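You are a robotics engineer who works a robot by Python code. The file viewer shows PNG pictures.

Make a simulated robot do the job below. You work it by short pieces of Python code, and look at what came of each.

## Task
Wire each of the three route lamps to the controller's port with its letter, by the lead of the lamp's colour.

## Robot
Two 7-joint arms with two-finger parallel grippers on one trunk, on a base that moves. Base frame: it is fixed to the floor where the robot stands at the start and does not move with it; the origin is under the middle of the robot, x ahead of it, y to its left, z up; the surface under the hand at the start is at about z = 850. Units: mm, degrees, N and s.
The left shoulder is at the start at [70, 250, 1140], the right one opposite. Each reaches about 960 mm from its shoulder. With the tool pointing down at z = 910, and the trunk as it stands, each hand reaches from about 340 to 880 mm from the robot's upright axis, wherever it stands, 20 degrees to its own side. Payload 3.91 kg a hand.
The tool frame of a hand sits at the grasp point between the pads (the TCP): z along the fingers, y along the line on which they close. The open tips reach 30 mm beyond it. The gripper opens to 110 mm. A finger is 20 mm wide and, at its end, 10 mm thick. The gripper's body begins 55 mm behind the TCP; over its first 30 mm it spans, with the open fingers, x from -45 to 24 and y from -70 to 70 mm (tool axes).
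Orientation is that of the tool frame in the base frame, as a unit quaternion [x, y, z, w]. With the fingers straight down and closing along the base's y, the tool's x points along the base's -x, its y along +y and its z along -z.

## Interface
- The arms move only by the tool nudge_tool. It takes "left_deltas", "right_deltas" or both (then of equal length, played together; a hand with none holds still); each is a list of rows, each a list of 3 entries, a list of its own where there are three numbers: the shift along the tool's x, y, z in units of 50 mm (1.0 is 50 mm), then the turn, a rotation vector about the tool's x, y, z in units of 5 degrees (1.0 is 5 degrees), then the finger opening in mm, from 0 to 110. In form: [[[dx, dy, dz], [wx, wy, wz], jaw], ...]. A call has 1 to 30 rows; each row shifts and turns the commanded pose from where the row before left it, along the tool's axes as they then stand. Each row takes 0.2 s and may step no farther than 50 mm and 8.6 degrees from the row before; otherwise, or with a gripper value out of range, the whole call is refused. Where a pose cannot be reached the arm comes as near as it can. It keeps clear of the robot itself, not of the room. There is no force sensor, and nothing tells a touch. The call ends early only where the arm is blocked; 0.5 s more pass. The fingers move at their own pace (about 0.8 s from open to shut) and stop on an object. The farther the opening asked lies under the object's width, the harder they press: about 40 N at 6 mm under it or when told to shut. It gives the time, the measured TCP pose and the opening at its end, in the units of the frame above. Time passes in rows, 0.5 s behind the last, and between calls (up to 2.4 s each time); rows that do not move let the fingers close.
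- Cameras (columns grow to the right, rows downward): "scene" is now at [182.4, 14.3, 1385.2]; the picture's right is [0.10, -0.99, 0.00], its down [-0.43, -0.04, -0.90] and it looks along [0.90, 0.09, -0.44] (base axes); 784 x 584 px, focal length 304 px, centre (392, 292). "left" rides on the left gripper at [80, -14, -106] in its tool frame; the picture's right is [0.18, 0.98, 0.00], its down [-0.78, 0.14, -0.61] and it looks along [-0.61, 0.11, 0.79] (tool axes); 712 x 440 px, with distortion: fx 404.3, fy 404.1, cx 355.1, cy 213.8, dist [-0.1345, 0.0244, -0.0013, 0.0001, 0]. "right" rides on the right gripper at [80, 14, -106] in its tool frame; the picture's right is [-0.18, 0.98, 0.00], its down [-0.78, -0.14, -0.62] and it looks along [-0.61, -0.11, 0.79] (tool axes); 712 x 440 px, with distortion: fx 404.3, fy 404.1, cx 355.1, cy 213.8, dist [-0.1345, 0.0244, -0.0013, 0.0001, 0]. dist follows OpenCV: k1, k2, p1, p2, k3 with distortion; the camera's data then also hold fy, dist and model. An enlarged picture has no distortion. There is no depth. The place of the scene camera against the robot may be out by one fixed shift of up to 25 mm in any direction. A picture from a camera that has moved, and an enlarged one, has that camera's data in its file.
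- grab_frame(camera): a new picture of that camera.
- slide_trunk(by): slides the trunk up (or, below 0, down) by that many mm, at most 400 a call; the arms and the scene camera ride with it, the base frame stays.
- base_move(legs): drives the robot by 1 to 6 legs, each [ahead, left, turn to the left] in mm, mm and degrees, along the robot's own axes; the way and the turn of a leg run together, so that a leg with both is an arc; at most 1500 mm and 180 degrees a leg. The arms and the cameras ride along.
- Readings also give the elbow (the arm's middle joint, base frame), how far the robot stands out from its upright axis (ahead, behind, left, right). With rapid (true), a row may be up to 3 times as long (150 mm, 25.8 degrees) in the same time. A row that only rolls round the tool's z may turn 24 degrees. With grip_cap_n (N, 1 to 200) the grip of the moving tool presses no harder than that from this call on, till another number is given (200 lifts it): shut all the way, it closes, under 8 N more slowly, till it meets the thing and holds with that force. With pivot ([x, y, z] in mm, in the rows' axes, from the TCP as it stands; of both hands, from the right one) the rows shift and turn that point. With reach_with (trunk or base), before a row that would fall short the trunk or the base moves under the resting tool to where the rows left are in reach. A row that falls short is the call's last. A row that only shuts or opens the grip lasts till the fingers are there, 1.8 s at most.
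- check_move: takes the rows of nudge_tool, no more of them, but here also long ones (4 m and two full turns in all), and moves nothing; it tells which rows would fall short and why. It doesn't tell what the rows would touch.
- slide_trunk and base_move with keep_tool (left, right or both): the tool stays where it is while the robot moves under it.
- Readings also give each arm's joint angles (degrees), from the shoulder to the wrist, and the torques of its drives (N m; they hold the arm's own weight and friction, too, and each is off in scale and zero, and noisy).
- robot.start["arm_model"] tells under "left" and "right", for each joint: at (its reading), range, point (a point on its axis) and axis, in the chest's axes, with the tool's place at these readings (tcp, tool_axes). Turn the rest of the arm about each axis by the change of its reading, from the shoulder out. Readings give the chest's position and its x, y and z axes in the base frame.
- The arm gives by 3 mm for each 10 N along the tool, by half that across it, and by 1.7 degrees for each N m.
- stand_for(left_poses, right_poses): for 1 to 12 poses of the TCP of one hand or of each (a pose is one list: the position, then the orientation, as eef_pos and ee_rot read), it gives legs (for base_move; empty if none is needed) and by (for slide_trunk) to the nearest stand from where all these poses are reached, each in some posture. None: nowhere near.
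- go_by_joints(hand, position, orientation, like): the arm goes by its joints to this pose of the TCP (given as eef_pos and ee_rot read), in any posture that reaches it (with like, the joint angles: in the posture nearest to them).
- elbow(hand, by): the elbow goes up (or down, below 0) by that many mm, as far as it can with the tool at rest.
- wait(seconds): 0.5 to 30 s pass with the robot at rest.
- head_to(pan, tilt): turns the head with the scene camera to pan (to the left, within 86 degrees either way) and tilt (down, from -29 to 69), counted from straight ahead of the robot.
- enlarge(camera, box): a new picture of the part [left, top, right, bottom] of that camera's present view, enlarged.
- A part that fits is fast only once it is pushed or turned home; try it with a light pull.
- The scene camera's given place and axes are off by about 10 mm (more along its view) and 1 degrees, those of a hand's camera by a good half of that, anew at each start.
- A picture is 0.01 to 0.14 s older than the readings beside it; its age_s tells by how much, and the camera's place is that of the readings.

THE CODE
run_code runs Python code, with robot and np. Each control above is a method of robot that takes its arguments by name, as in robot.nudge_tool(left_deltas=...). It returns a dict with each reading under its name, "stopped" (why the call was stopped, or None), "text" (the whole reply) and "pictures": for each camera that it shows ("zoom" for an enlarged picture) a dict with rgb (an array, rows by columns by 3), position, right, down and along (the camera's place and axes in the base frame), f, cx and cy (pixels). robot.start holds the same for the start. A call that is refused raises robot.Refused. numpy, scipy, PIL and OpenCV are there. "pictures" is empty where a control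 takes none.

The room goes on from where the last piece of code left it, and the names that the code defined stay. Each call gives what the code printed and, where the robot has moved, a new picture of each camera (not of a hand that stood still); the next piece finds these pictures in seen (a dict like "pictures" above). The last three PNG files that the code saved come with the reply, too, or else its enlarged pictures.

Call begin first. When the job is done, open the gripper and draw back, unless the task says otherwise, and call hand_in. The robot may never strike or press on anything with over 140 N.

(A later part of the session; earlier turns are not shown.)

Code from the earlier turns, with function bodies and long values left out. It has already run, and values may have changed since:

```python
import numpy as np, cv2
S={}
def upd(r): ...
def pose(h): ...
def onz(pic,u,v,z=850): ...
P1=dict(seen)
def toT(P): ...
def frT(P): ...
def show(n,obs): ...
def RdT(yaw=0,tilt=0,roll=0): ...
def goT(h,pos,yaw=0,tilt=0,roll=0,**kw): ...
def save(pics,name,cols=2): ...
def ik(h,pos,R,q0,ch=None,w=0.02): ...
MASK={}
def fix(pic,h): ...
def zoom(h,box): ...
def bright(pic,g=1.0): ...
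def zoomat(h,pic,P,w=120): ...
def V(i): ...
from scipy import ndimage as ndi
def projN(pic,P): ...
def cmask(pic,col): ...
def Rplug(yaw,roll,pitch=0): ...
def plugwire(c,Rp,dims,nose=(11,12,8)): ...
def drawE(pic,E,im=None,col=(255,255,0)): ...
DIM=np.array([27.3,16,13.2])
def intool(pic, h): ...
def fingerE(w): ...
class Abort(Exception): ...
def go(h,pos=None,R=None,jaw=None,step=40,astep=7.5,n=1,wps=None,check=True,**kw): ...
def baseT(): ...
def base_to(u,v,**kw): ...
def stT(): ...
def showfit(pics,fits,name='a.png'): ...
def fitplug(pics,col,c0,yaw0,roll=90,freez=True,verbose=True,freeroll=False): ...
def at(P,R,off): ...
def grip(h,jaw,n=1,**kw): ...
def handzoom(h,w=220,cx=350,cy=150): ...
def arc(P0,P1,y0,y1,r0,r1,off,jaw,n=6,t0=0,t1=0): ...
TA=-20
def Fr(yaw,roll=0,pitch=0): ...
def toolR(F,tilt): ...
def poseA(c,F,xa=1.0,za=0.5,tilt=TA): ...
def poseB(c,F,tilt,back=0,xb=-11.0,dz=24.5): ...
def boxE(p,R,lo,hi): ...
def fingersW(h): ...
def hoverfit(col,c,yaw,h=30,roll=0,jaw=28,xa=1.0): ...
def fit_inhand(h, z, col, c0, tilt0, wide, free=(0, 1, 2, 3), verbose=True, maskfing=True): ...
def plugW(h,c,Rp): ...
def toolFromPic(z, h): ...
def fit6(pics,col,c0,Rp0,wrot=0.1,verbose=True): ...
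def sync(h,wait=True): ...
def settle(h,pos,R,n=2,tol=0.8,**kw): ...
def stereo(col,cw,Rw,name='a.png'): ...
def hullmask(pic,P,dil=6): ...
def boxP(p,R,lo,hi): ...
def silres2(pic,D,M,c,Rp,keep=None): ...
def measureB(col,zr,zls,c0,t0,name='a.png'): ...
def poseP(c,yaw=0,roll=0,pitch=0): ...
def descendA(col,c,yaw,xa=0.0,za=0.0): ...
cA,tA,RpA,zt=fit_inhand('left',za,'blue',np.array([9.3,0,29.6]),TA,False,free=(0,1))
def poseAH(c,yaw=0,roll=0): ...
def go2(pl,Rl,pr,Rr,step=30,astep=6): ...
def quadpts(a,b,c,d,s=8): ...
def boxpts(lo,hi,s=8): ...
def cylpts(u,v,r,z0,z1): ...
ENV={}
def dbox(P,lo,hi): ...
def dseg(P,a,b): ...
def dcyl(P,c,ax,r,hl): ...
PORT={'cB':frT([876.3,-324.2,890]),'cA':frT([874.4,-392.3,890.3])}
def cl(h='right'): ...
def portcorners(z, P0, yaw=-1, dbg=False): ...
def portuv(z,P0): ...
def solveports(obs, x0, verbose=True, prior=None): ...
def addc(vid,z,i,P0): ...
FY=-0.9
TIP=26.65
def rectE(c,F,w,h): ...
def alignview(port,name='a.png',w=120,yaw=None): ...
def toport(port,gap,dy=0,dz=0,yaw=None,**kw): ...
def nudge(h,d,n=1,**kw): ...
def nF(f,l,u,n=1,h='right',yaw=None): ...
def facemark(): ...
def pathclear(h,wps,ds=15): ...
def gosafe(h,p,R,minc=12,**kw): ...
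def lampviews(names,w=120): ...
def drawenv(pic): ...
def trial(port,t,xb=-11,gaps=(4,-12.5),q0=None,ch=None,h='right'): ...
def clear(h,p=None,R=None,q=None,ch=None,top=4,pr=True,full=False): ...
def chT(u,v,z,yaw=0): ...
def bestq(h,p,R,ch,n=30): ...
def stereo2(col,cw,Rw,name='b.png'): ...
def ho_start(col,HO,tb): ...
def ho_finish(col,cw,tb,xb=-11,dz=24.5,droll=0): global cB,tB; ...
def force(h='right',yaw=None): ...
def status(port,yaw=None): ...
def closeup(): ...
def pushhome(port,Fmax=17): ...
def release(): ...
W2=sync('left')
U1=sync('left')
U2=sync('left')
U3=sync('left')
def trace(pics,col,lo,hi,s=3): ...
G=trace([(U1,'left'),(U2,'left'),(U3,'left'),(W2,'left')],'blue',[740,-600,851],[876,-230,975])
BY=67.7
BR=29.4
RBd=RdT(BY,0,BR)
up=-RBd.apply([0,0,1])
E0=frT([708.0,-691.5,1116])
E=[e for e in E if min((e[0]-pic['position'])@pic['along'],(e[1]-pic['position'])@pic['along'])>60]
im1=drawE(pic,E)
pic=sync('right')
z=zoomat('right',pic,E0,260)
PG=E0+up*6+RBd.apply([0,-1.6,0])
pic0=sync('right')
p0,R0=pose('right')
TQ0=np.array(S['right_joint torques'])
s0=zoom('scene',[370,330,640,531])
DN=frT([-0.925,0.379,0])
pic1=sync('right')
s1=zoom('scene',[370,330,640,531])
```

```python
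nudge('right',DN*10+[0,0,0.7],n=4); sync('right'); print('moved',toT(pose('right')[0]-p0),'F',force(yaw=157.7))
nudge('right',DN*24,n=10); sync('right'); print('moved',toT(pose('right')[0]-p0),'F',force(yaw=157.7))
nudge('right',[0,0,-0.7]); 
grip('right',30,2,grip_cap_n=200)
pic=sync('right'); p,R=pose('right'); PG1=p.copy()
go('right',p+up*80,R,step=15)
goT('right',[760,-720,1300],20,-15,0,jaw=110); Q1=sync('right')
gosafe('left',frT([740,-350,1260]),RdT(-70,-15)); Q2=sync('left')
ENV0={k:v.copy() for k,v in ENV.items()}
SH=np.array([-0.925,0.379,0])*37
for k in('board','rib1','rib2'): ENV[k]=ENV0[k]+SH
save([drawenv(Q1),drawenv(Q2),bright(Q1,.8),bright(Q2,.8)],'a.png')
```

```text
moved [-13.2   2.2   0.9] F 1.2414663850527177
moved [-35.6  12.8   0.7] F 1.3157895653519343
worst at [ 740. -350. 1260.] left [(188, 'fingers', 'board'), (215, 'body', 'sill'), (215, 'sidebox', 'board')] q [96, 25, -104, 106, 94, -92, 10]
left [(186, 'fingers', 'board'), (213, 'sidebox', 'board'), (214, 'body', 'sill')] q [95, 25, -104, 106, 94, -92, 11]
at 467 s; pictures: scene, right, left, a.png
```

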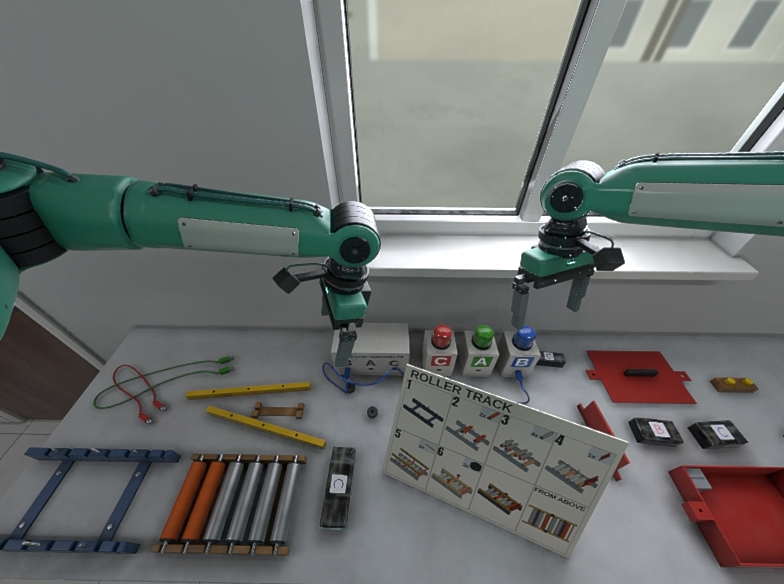

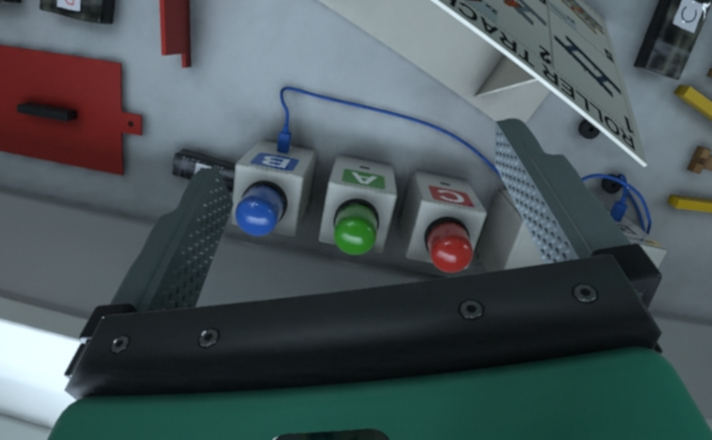

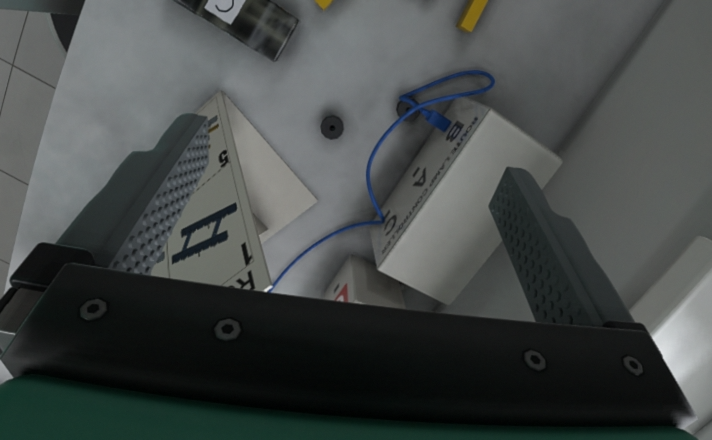

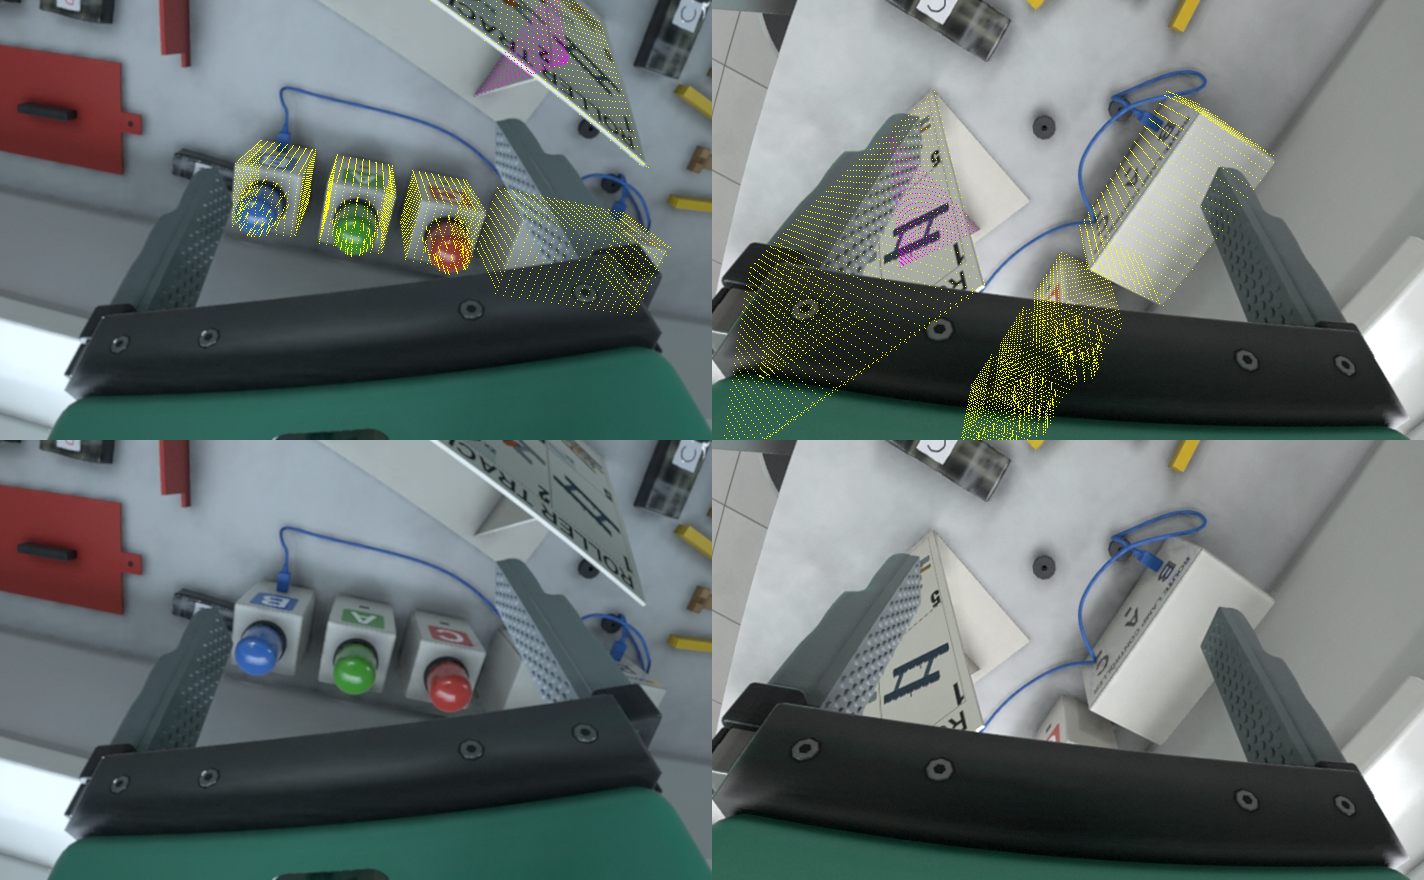

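```python
q0=np.array([68,30,-115,78,66,-50,60.])
for n,ts in(('lC',(10,8,6)),('lA',(12,))):
    print(n)
    for t in ts: trial(PORT[n],t,q0=q0)
for st_ in((235,-440,1500),(260,-350,1500),(280,-250,1500),(280,-100,1500)):
  print('stand',st_)
  for n,t in(('cC',6),('cA',10)):
    print(n); trial(PORT[n],t,gaps=(5,),q0=np.array([75,10,-125,70,66,-50,70.]),ch=chT(*st_))
```

```text
lC
t 10 gap 4 e 0.0 right [(5, 'cam', 'rib1'), (21, 'sidebox', 'lampC'), (23, 'wrist', 'board'), (31, 'forearm', 'board')] q [65, 24, -114, 76, 60, -49, 71]
t 10 gap -12.5 e 0.0 right [(12, 'sidebox', 'lampC'), (14, 'fingers', 'lampC'), (15, 'body', 'lampC'), (15, 'body', 'lampA')] q [65, 23, -113, 72, 63, -49, 67]
t 8 gap 4 e 0.0 right [(9, 'cam', 'rib1'), (18, 'sidebox', 'lampC'), (28, 'body', 'lampC'), (28, 'body', 'lampA')] q [65, 24, -113, 74, 64, -50, 68]
t 8 gap -12.5 e 0.0 right [(8, 'sidebox', 'lampC'), (12, 'body', 'lampC'), (12, 'body', 'lampA'), (14, 'fingers', 'lampC')] q [65, 22, -113, 71, 66, -49, 64]
t 6 gap 4 e 0.0 right [(15, 'cam', 'rib1'), (16, 'sidebox', 'lampC'), (26, 'body', 'lampC'), (26, 'body', 'lampA')] q [65, 23, -113, 73, 67, -50, 65]
t 6 gap -12.5 e 0.0 right [(5, 'sidebox', 'lampC'), (9, 'body', 'lampC'), (10, 'body', 'lampA'), (14, 'fingers', 'lampC')] q [65, 22, -112, 69, 70, -50, 61]
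lA
t 12 gap 4 e 0.0 right [(24, 'sidebox', 'lampA'), (30, 'fingers', 'lampA'), (34, 'body', 'lampA'), (34, 'body', 'lampB')] q [65, 36, -115, 79, 59, -43, 65]
t 12 gap -12.5 e 0.0 right [(14, 'fingers', 'lampA'), (15, 'sidebox', 'lampA'), (18, 'body', 'lampA'), (18, 'body', 'lampB')] q [66, 35, -115, 76, 62, -42, 62]
stand (235, -440, 1500)
cC
t 6 gap 5 e 0.0 right [(0, 'forearm', 'board'), (10, 'wrist', 'board'), (14, 'cam', 'board'), (16, 'sidebox', 'ctl')] q [67, 5, -120, 61, 75, -50, 70]
cA
t 10 gap 5 e 0.0 right [(5, 'forearm', 'board'), (21, 'sidebox', 'ctl'), (30, 'fingers', 'ctl'), (31, 'body', 'ctl')] q [65, -3, -120, 55, 72, -50, 75]
stand (260, -350, 1500)
cC
t 6 gap 5 e 0.0 right [(4, 'forearm', 'board'), (9, 'wrist', 'board'), (14, 'cam', 'board'), (16, 'sidebox', 'ctl')] q [70, 17, -124, 74, 71, -46, 74]
cA
t 10 gap 5 e 0.0 right [(11, 'forearm', 'board'), (21, 'sidebox', 'ctl'), (30, 'fingers', 'ctl'), (31, 'body', 'ctl')] q [68, 10, -123, 71, 65, -48, 82]
stand (280, -250, 1500)
cC
t 6 gap 5 e 0.0 right [(4, 'forearm', 'board'), (10, 'wrist', 'board'), (14, 'cam', 'board'), (16, 'sidebox', 'ctl')] q [72, 28, -127, 81, 67, -41, 72]
cA
t 10 gap 5 e 0.0 right [(16, 'forearm', 'board'), (21, 'sidebox', 'ctl'), (30, 'fingers', 'ctl'), (31, 'body', 'ctl')] q [70, 22, -125, 81, 59, -44, 83]
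stand (280, -100, 1500)
cC
t 6 gap 5 e 0.0 right [(0, 'forearm', 'board'), (14, 'cam', 'board'), (16, 'sidebox', 'ctl'), (16, 'camarm', 'board')] q [72, 42, -129, 79, 75, -34, 53]
cA
t 10 gap 5 e 0.0 right [(21, 'sidebox', 'ctl'), (25, 'forearm', 'board'), (30, 'fingers', 'ctl'), (31, 'body', 'ctl')] q [72, 37, -129, 84, 61, -36, 71]
at 467 s; pictures: none, as the robot has not moved
```

```python
def sweep(h,p,R,ch,branch=(75,10,-125,70,66,-50,70.)):
    out=[]
    for q3 in(-140,-130,-120,-110,-95):
        q0=np.array(branch,float); q0[2]=q3
        q,e=ik(h,p,R,q0,ch)
        for it in range(2):
            q[2]=q3; q,e=ik(h,p,R,q,ch)
        if e<1:
            o=[x for x in clear(h,p,R,q,ch,pr=False,full=True) if x[1] in('wrist','forearm','upper') and x[2]=='board']
            out.append((round(o[0][0]),o[0][1][0],np.round(q).astype(int).tolist()))
    return out
p,R=poseB(PORT['cC']+Fr(FY).apply([-TIP-4,0,0]),Fr(FY),5)
for st_ in((280,-250,1500),(290,-100,1500),(290,50,1500),(280,130,1400),(280,100,1300)):
    print(st_)
    for o in sweep('right',p,R,chT(*st_)): print('   ',o)
print('left',sweep('left',p,R,chT(235,-440,1500)))
```

```text
(280, -250, 1500)
    (13, 'f', [77, 23, -138, 81, 75, -34, 73])
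    (9, 'f', [73, 27, -130, 81, 71, -40, 71])
    (5, 'f', [68, 30, -121, 81, 67, -45, 68])
    (1, 'f', [63, 32, -112, 81, 63, -50, 65])
    (-5, 'f', [55, 34, -99, 81, 58, -57, 60])
(290, -100, 1500)
    (9, 'f', [78, 39, -139, 80, 79, -29, 55])
    (5, 'f', [73, 42, -130, 80, 76, -34, 53])
    (1, 'f', [68, 45, -121, 80, 72, -39, 51])
    (-4, 'f', [63, 47, -112, 80, 69, -43, 49])
    (-10, 'f', [54, 48, -98, 80, 64, -49, 45])
(290, 50, 1500)
    (5, 'f', [74, 50, -136, 69, 101, -28, 20])
    (2, 'f', [70, 52, -128, 69, 96, -31, 21])
    (-1, 'f', [66, 54, -119, 69, 90, -35, 21])
    (-5, 'f', [61, 55, -110, 69, 86, -38, 21])
    (-10, 'f', [53, 56, -96, 69, 79, -43, 20])
(280, 130, 1400)
    (-2, 'f', [86, 60, -136, 72, 107, -38, 6])
    (-5, 'f', [81, 62, -128, 72, 102, -41, 8])
    (-8, 'f', [76, 64, -119, 72, 97, -44, 8])
    (-11, 'f', [70, 65, -109, 72, 93, -47, 9])
    (-14, 'f', [61, 66, -95, 72, 87, -51, 9])
(280, 100, 1300)
    (-15, 'f', [102, 67, -138, 86, 97, -49, 16])
    (-18, 'f', [95, 69, -128, 86, 94, -52, 17])
    (-21, 'f', [89, 70, -119, 86, 90, -55, 17])
    (-24, 'f', [82, 71, -110, 86, 88, -58, 17])
    (-27, 'f', [71, 72, -96, 86, 84, -62, 16])
left [(13, 'w', [72, -4, -134, 55, 93, -43, 67]), (13, 'w', [69, -2, -127, 55, 85, -47, 67]), (13, 'w', [66, 1, -119, 55, 78, -51, 66]), (13, 'w', [62, 2, -111, 55, 71, -55, 64]), (12, 'w', [56, 4, -98, 55, 61, -61, 61])]
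at 467 s; pictures: none, as the robot has not moved
```

```python
sc=seen['scene']
for uv in[(577,408),(590,402),(618,478),(627,462)]: print('red plate',toT(onz(sc,*uv,860)))
print('plate',toT(onz(Q1,186,66)),toT(onz(Q1,165,52,900)))
go2(frT([760,-200,1400]),RdT(-20,0),frT([760,-680,1420]),RdT(0,0))
base_to(190,-440); base_to(190,110)
r=upd(robot.slide_trunk(by=-190))
gosafe('left',frT([790,300,990]),RdT(0,5)); X1=sync('left'); z1=zoomat('left',X1,frT([850,310,853]),300)
goT('left',[800,230,960],60,20); X2=sync('left'); z2=zoomat('left',X2,frT([850,310,853]),300)
goT('left',[800,260,1000],-90,0); X3=sync('left')
save([bright(z1),bright(z2),bright(X1),bright(X3)],'a.png'); stT()
```

```text
red plate [ 773.1 -963.7  860. ]
red plate [  790.5 -1008.4   860. ]
red plate [ 600.  -988.3  860. ]
red plate [  635.  -1029.2   860. ]
plate [ 778.9 -981.4  850. ] [ 758.7 -988.7  900. ]
base (array([ 190.7, -440.3]), 9.6)
base (array([187. , 112.7]), 9.9)
worst at [790. 300. 990.] left [(225, 'sidebox', 'wall'), (228, 'wrist', 'wall'), (239, 'flange', 'wall')] q [88, 39, -105, 98, 81, -71, 62]
left [(224, 'sidebox', 'wall'), (226, 'wrist', 'wall'), (237, 'flange', 'wall')] q [86, 39, -104, 99, 80, -72, 62]
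left [ 801.   260.  1000.9] yaw,tilt,roll [-89.9   0.3   0.1] w 110.0 q [91.0, 32.0, -108.3, 93.0, 89.8, -71.7, -28.8] elbow [ 604.9  560.1 1309.7]
right [ 711.8 -123.1 1231.7] yaw,tilt,roll [ 0.4 -0.  -0.3] w 109.8 q [120.1, 49.5, -109.7, 112.3, 108.8, -86.6, 58.4] elbow [ 494.1 -427.6 1440.9]
base (array([187. , 112.6]), 9.9) chest z 1307.9 clock 489.2
at 489 s; pictures: scene, right, left, a.png
```

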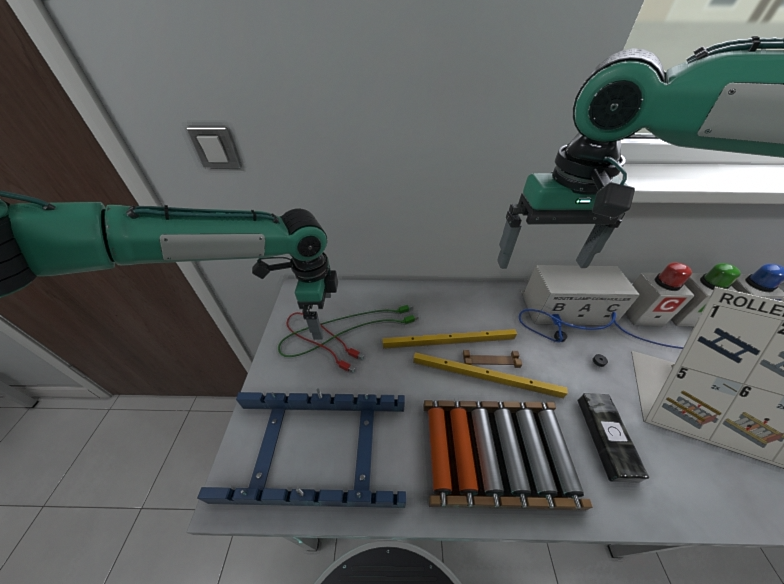

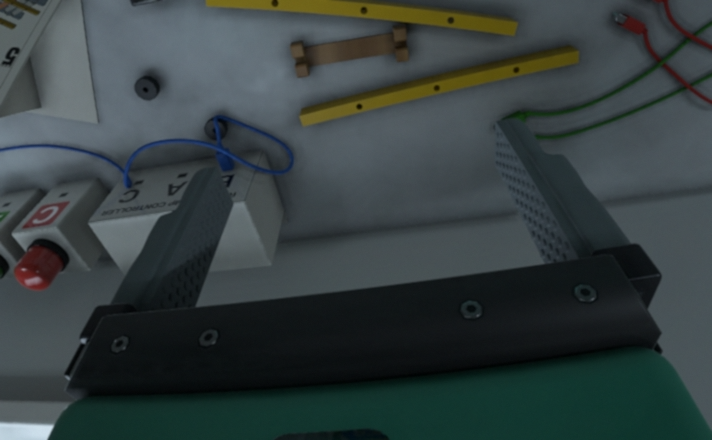

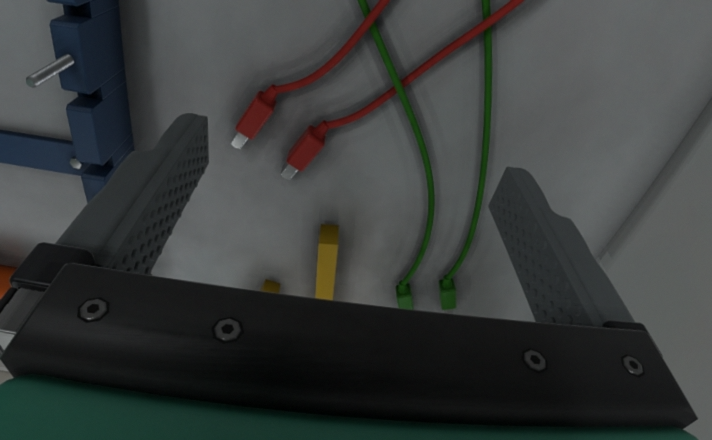

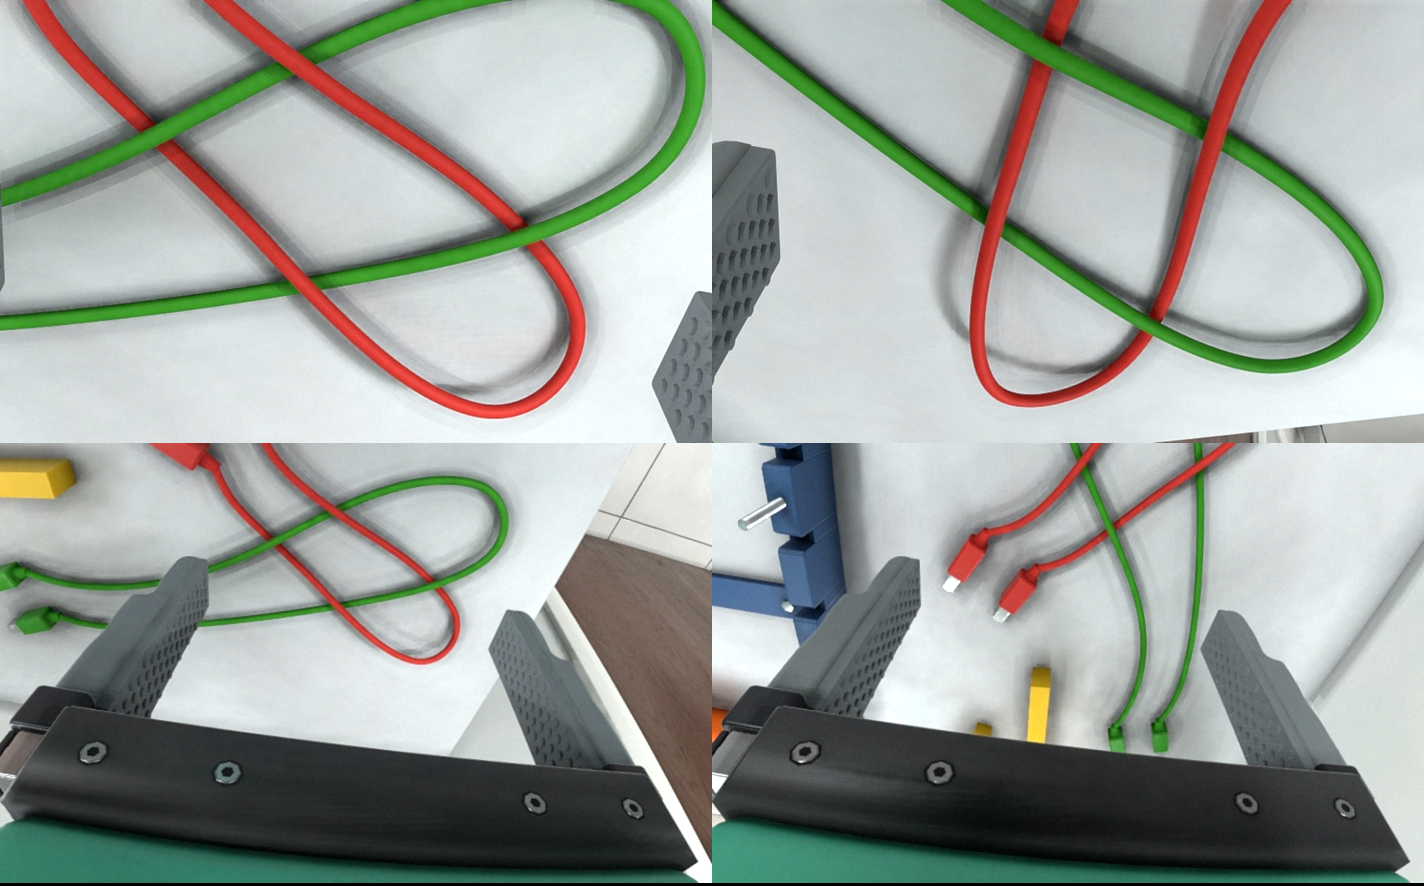

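```python
pin=show('pin tip',[(X3,33,81),(V(15),559,132) if 0 else (V(14),697-0,969-880),(fix(P1['left'],'left'),332,16)])
pin=show('pin tip2',[(X3,33,81),(V(15),1277-712,1013-880)])
print('pin base',toT(onz(X3,68,62,897)),'rail',toT(onz(X3,122,45,851)),toT(onz(X3,133,148,851)),toT(onz(X3,100,100,897)))
ENV['rail']=boxpts([640,120,851],[675,470,900],6)
pu,pv,pz=toT(pin); ENV['pin']=cylpts(pu,pv,5,895,pz+3)
ENV['bars']=np.r_[quadpts([815,135,872],[835,135,872],[880,-200,872],[860,-200,872],6),quadpts([775,70,872],[795,70,872],[715,-265,872],[695,-265,872],6)]
r1=fitplug([X3],'red',frT([742.3,216.4,859]),-118,freez=False)
p,R=poseA(r1[0],Fr(r1[1]),0,0); clear('left',p,R)
```

```text
pin tip T [580.8 240.8 931.3] base [530.2 338.  931.3] res [ 52.6 107.7  65.9]
pin tip2 T [522.  239.2 874. ] base [472.5 326.2 874. ] res [69.9 69.9]
pin base [644.7 250.3 897. ] rail [653.  247.1 851. ] [651.3 171.5 851. ] [659.9 230.3 897. ]
red [742.5 216.2 859. ] yaw -120.2 droll,pitch [0. 0.] med 0.69
left [(27, 'body', 'rail'), (30, 'fingers', 'rail'), (31, 'sidebox', 'rail'), (70, 'body', 'bars')] q [85, 15, -122, 95, 69, -74, -31]
at 489 s; pictures: none, as the robot has not moved
```

```python
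base=toT(onz(X3,68,62,897))
for z in(915,925,935): print(z,toT(onz(X3,33,81,z)))
ENV['rail']=boxpts([628,110,851],[662,470,900],6); ENV['pin']=cylpts(645,250,6,895,940)
c=frT([742.4,216.3,859]); yaw=-118.5
p,R=poseA(c,Fr(yaw),0,0); clear('left',p,R)
gosafe('left',p+[0,0,70],R,jaw=28)
f1,z=hoverfit('red',c,yaw,xa=0)
f1,za=descendA('red',f1[0],f1[1]); clear('left')
showfit([z,za],[f1]); stT()
```

```text
915 [634.9 245.2 915. ]
925 [642.9 250.1 925. ]
935 [650.9 255.  935. ]
left [(26, 'body', 'pin'), (27, 'body', 'rail'), (37, 'sidebox', 'rail'), (43, 'fingers', 'rail')] q [85, 15, -122, 94, 70, -75, -30]
worst at [733.  199.  953.8] left [(57, 'fingers', 'rail'), (73, 'body', 'pin'), (74, 'fingers', 'pin')] q [91, 17, -119, 100, 75, -79, -31]
left [(57, 'fingers', 'rail'), (73, 'fingers', 'pin'), (74, 'body', 'pin')] q [91, 17, -118, 101, 74, -79, -30]
red [742.6 216.2 859. ] yaw -118.8 droll,pitch [0. 0.] med 0.34
settle [0.7 1.8 0.1]
red [741.8 215.6 859. ] yaw -119.5 droll,pitch [0. 0.] med 0.45
in left [ 7.2 -0.5 29.2]
left [(26, 'body', 'pin'), (27, 'body', 'rail'), (37, 'sidebox', 'rail'), (44, 'fingers', 'rail')] q [85, 16, -121, 95, 69, -76, -31]
left [734.1 200.6 883.9] yaw,tilt,roll [-118.9  -20.4   -0.1] w 28.3 q [84.9, 15.6, -120.7, 95.6, 68.9, -75.9, -30.2] elbow [ 646.3  453.2 1258.7]
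right [ 711.7 -123.7 1231.5] yaw,tilt,roll [ 0.4 -0.  -0.2] w 109.8 q [120.5, 49.4, -109.6, 112.1, 109.2, -86.9, 58.3] elbow [ 496.4 -428.3 1440.6]
base (array([187. , 112.6]), 9.9) chest z 1303.3 clock 495.1
at 495 s; pictures: scene, left, a.png
```

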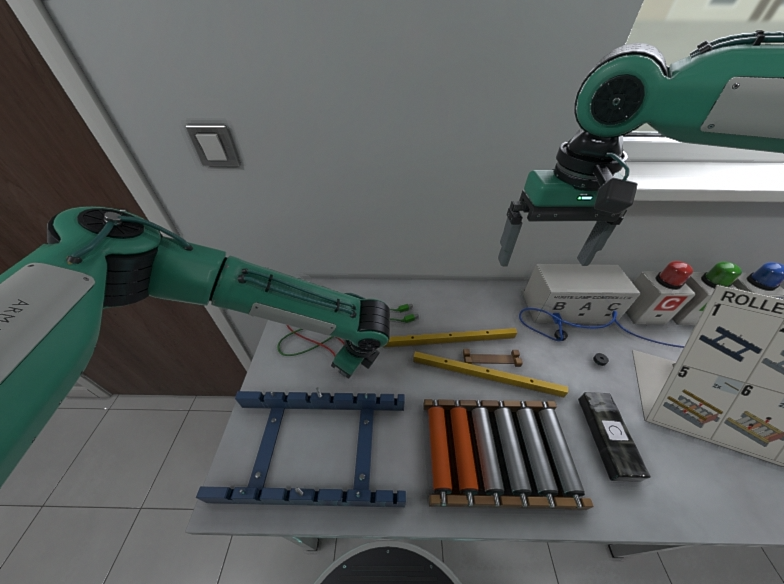

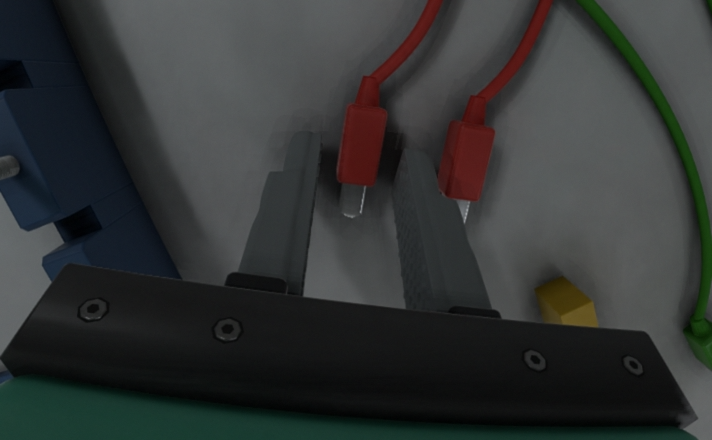

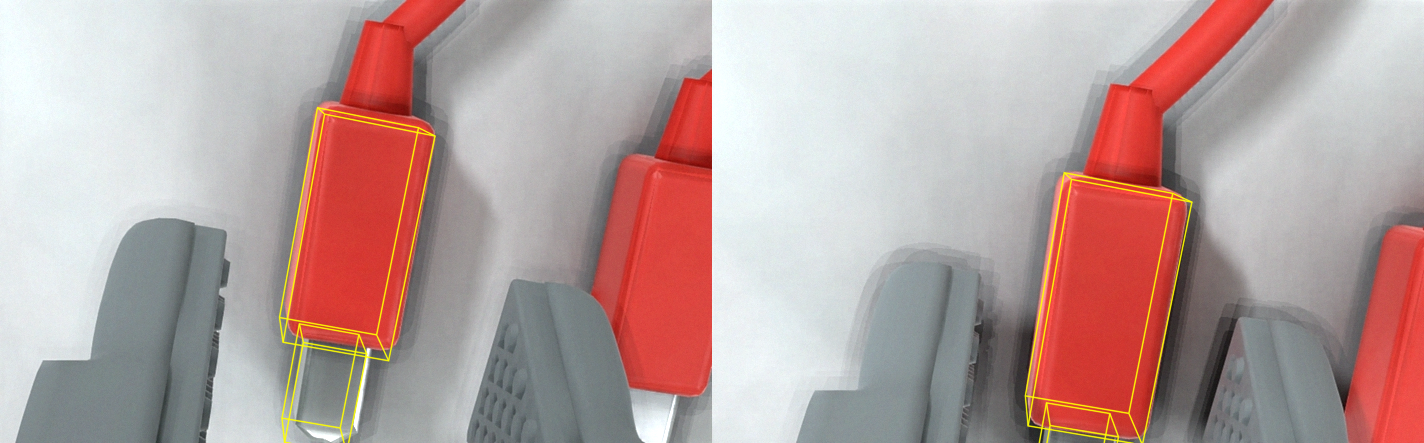

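```python
def closeA(col,f):
    global cA,tA,RpA
    z=handzoom('left',220,350,130); f=fitplug([z],col,f[0],f[1],freez=False,verbose=False)
    pl,Rl=toolFromPic(z,'left'); c0=Rl.inv().apply(f[0]-pl); print('before',c0)
    print('width',grip('left',0,2))
    za=handzoom('left',220,360,140); c0[1]=0
    cA,tA,RpA,zt=fit_inhand('left',za,col,c0,TA,False,free=(0,1))
    return drawE(zt,plugwire(cA,RpA,DIM,(13,12,8)))
nudge('left',Fr(-119).apply([3,-0.5,0])); upd(robot.wait(seconds=.5))
im=closeA('red',f1)
def sv(box=[200,230,480,420]): return zoom('scene',box)['rgb']
ims=[]
go('left',*poseAH(frT([745,220,920]),-118),step=12)
go('left',*poseAH(frT([790,240,1030]),-100),step=15); ims.append(sv())
go('left',*poseAH(frT([850,230,1130]),-80),step=15); ims.append(sv())
save(ims+[im],'a.png')
```

```text
before [10.8 -0.1 30. ]
width 12.8
in hand left [10.6  0.1 30. ] tilt -20.0 med 0.33
at 503 s; pictures: scene, left, a.png
```

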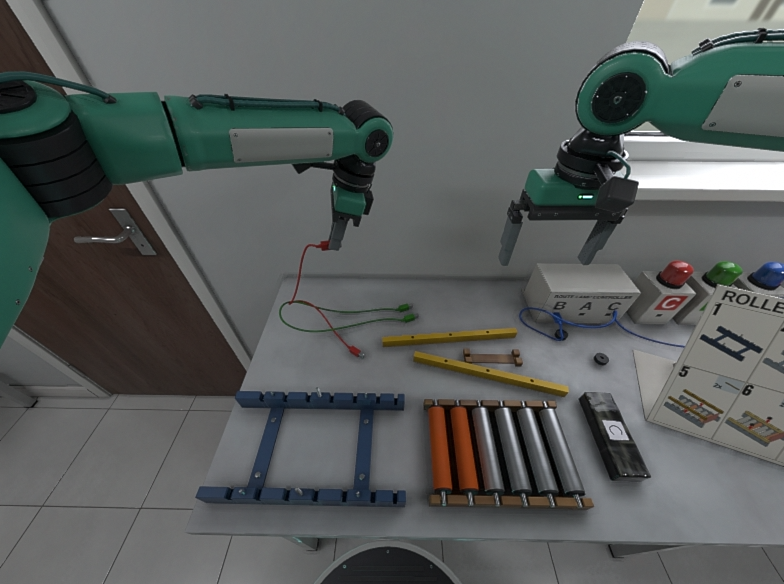

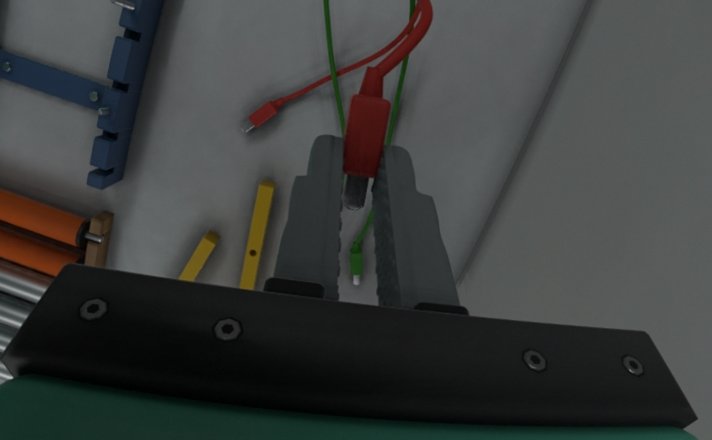

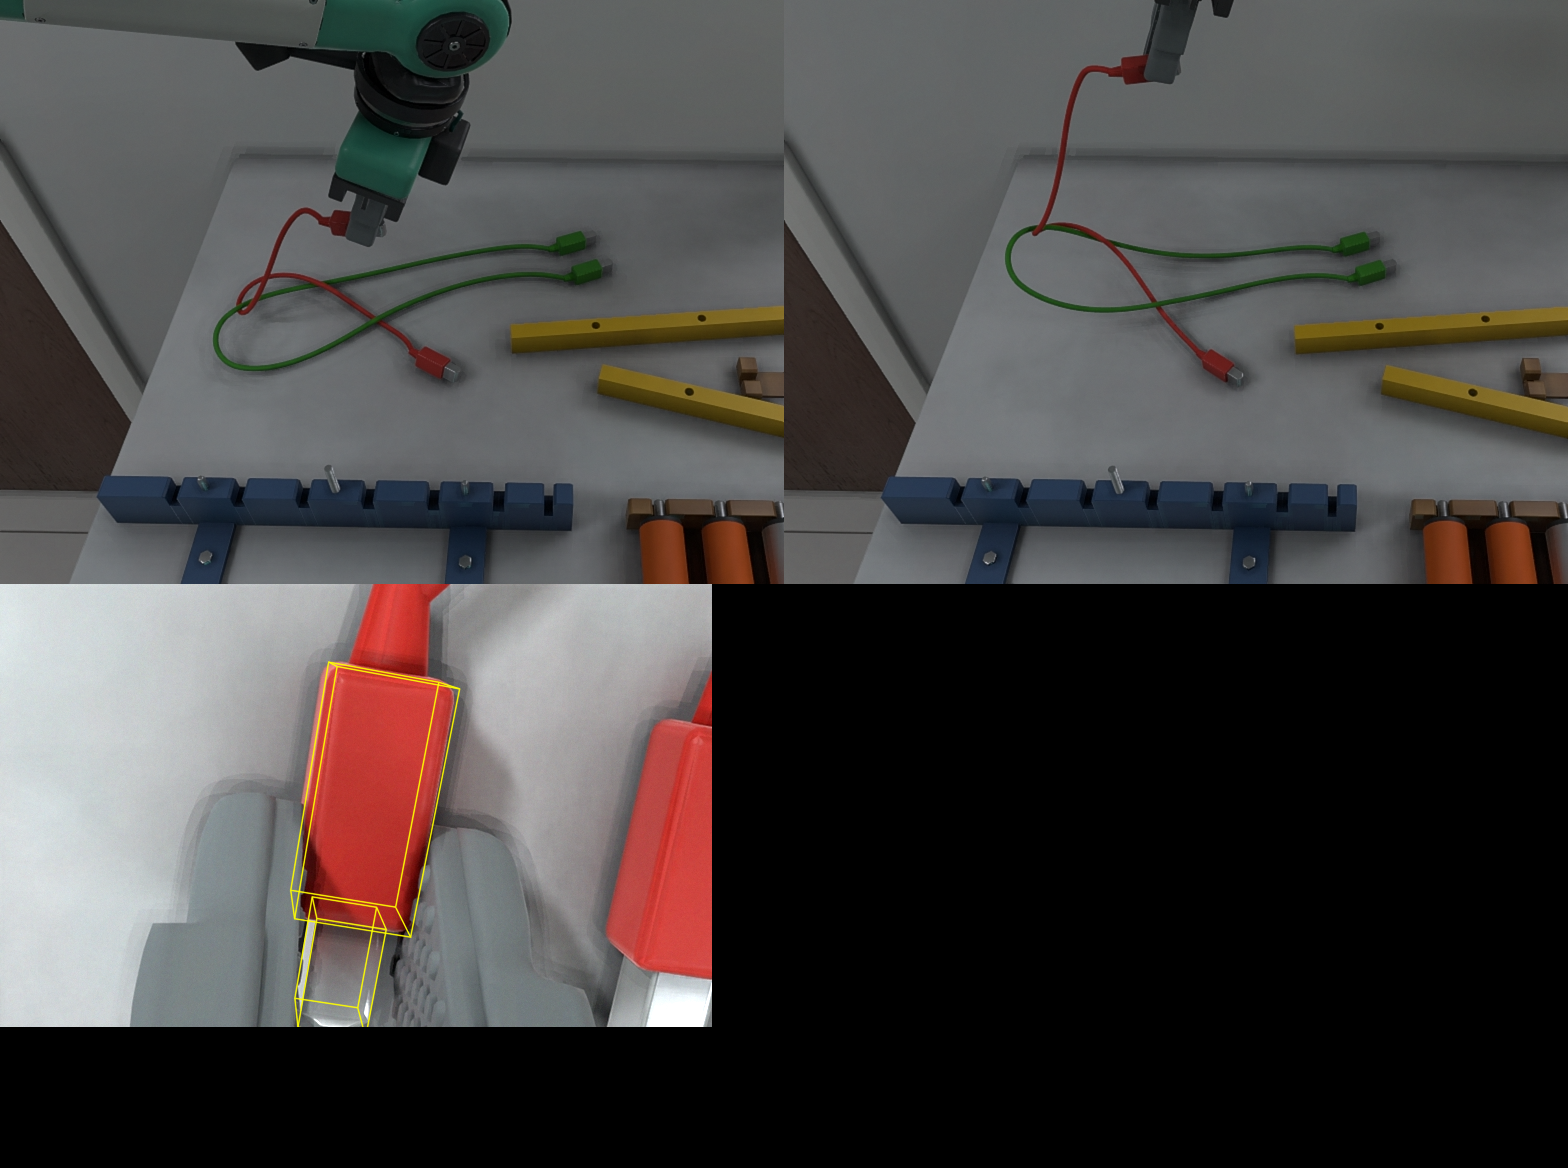

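```python
ims=[]
B=[200,150,520,400]
go('left',*poseAH(frT([880,220,1210]),-80),step=12); upd(robot.wait(seconds=1)); ims.append(sv(B))
go('left',*poseAH(frT([890,210,1280]),-80),step=12); upd(robot.wait(seconds=1)); ims.append(sv(B))
save(ims,'a.png'); stT()
```

```text
left [ 891.8  190.1 1305.2] yaw,tilt,roll [-79.6 -20.3   0.5] w 12.9 q [113.5, 5.1, -106.8, 54.0, 105.0, -109.0, -35.7] elbow [ 630.5  380.9 1458.7]
right [ 711.8 -123.8 1231.5] yaw,tilt,roll [ 0.4 -0.  -0.2] w 109.8 q [120.5, 49.4, -109.7, 112.2, 109.1, -86.9, 58.3] elbow [ 497.9 -427.5 1437. ]
base (array([187. , 112.6]), 9.9) chest z 1304.5 clock 509.8
at 510 s; pictures: scene, left, a.png
```

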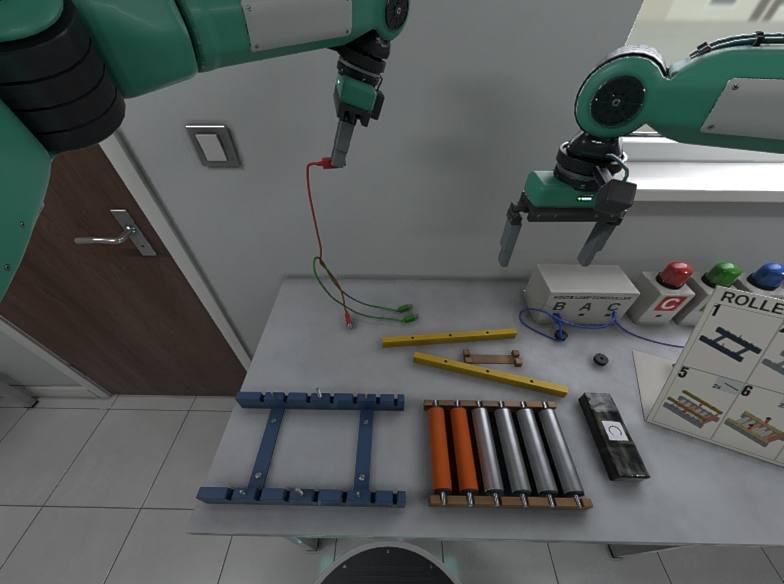

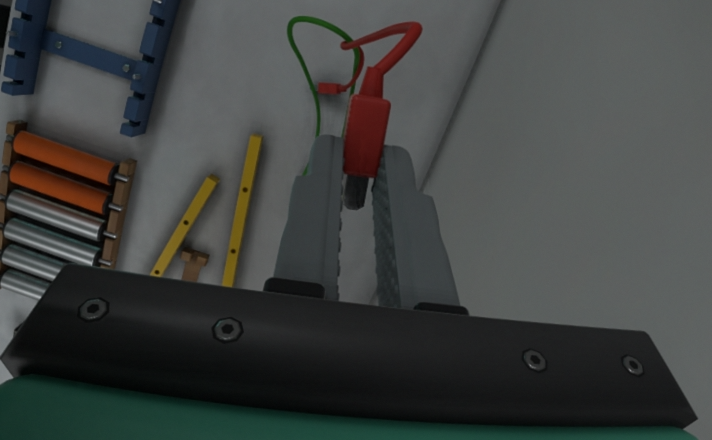

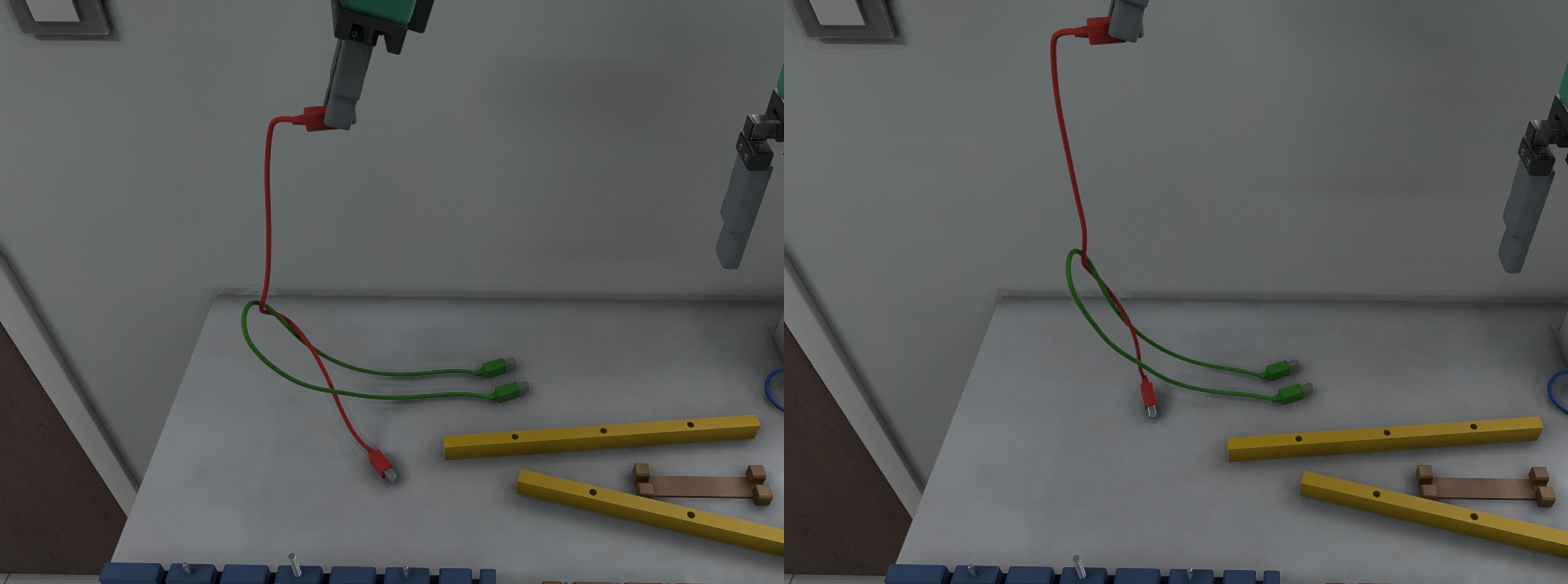

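```python
ims=[]
upd(robot.slide_trunk(by=50)); upd(robot.wait(seconds=1)); ims.append(sv([230,200,470,380]))
upd(robot.slide_trunk(by=50)); upd(robot.wait(seconds=1)); ims.append(sv([230,200,470,380]))
save(ims,'a.png'); stT()
```

```text
left [ 891.2  190.  1404.1] yaw,tilt,roll [-79.6 -20.3   0.5] w 12.9 q [113.8, 5.1, -107.2, 53.9, 105.4, -108.8, -35.8] elbow [ 625.   378.4 1559.3]
right [ 712.2 -124.2 1330.3] yaw,tilt,roll [ 0.4 -0.  -0.2] w 109.8 q [120.5, 49.4, -109.6, 112.2, 109.2, -86.9, 58.4] elbow [ 497.8 -425.8 1536.1]
base (array([187. , 112.6]), 9.9) chest z 1403.9 clock 515.4
at 516 s; pictures: scene, right, left, a.png
```

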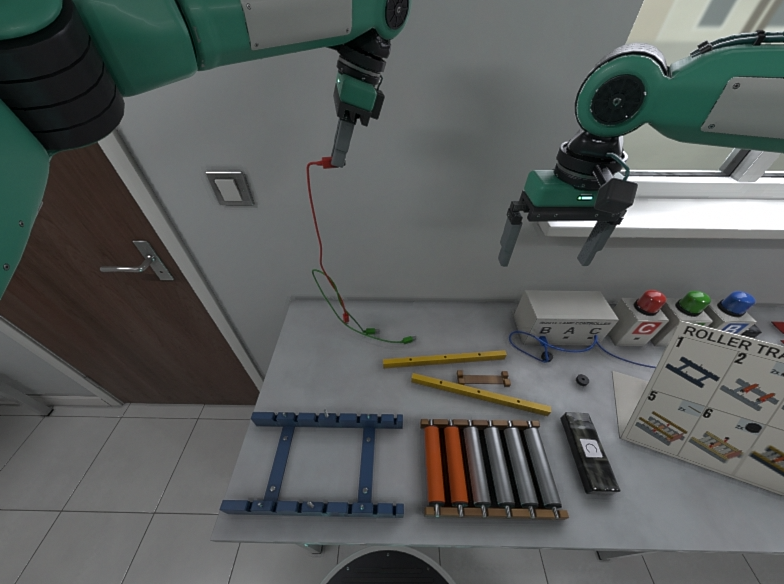

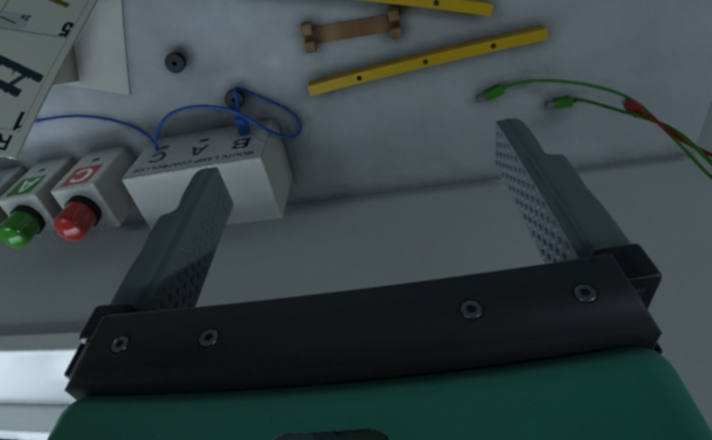

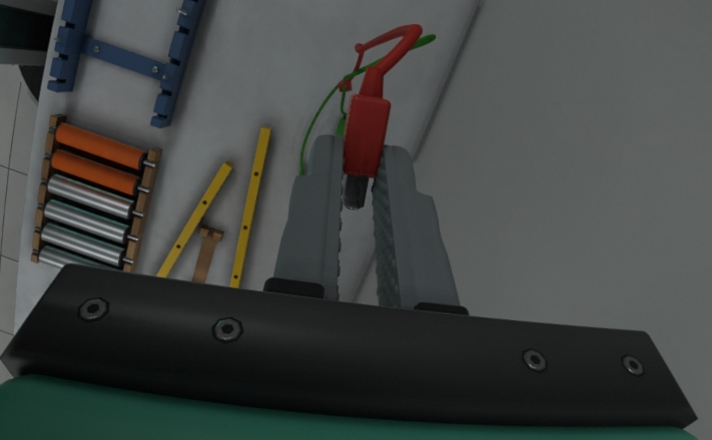

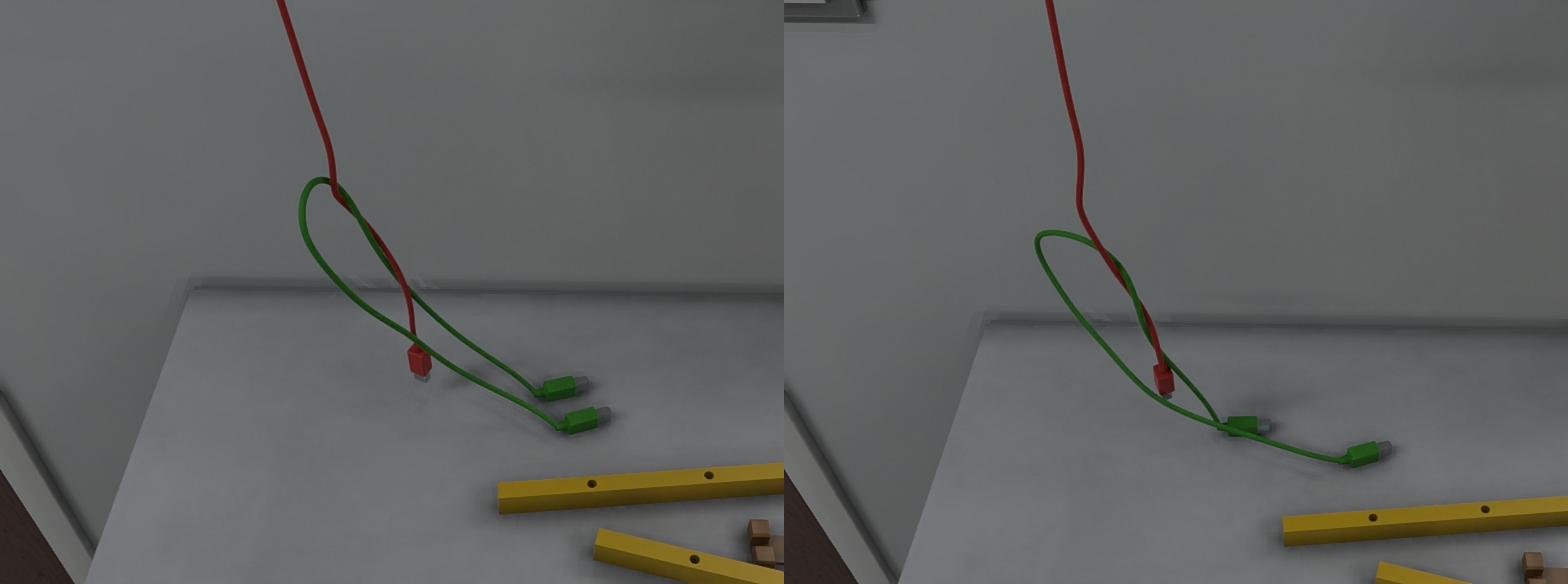

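```python
ims=[]
upd(robot.slide_trunk(by=45)); upd(robot.wait(seconds=1)); ims.append(sv([230,220,470,400]))
upd(robot.slide_trunk(by=45)); upd(robot.wait(seconds=1.5)); ims.append(sv([230,220,470,400]))
save(ims,'a.png'); stT()
```

```text
left [ 892.6  189.7 1493.4] yaw,tilt,roll [-79.6 -20.3   0.5] w 12.9 q [113.9, 5.1, -107.2, 54.1, 105.6, -108.9, -35.7] elbow [ 629.4  379.4 1647.5]
right [ 711.3 -123.8 1420.8] yaw,tilt,roll [ 0.4 -0.  -0.2] w 109.8 q [120.6, 49.4, -109.5, 112.2, 109.3, -87.1, 58.4] elbow [ 494.3 -430.9 1627.9]
base (array([187. , 112.6]), 9.9) chest z 1491.8 clock 523.6
at 524 s; pictures: scene, right, left, a.png
```

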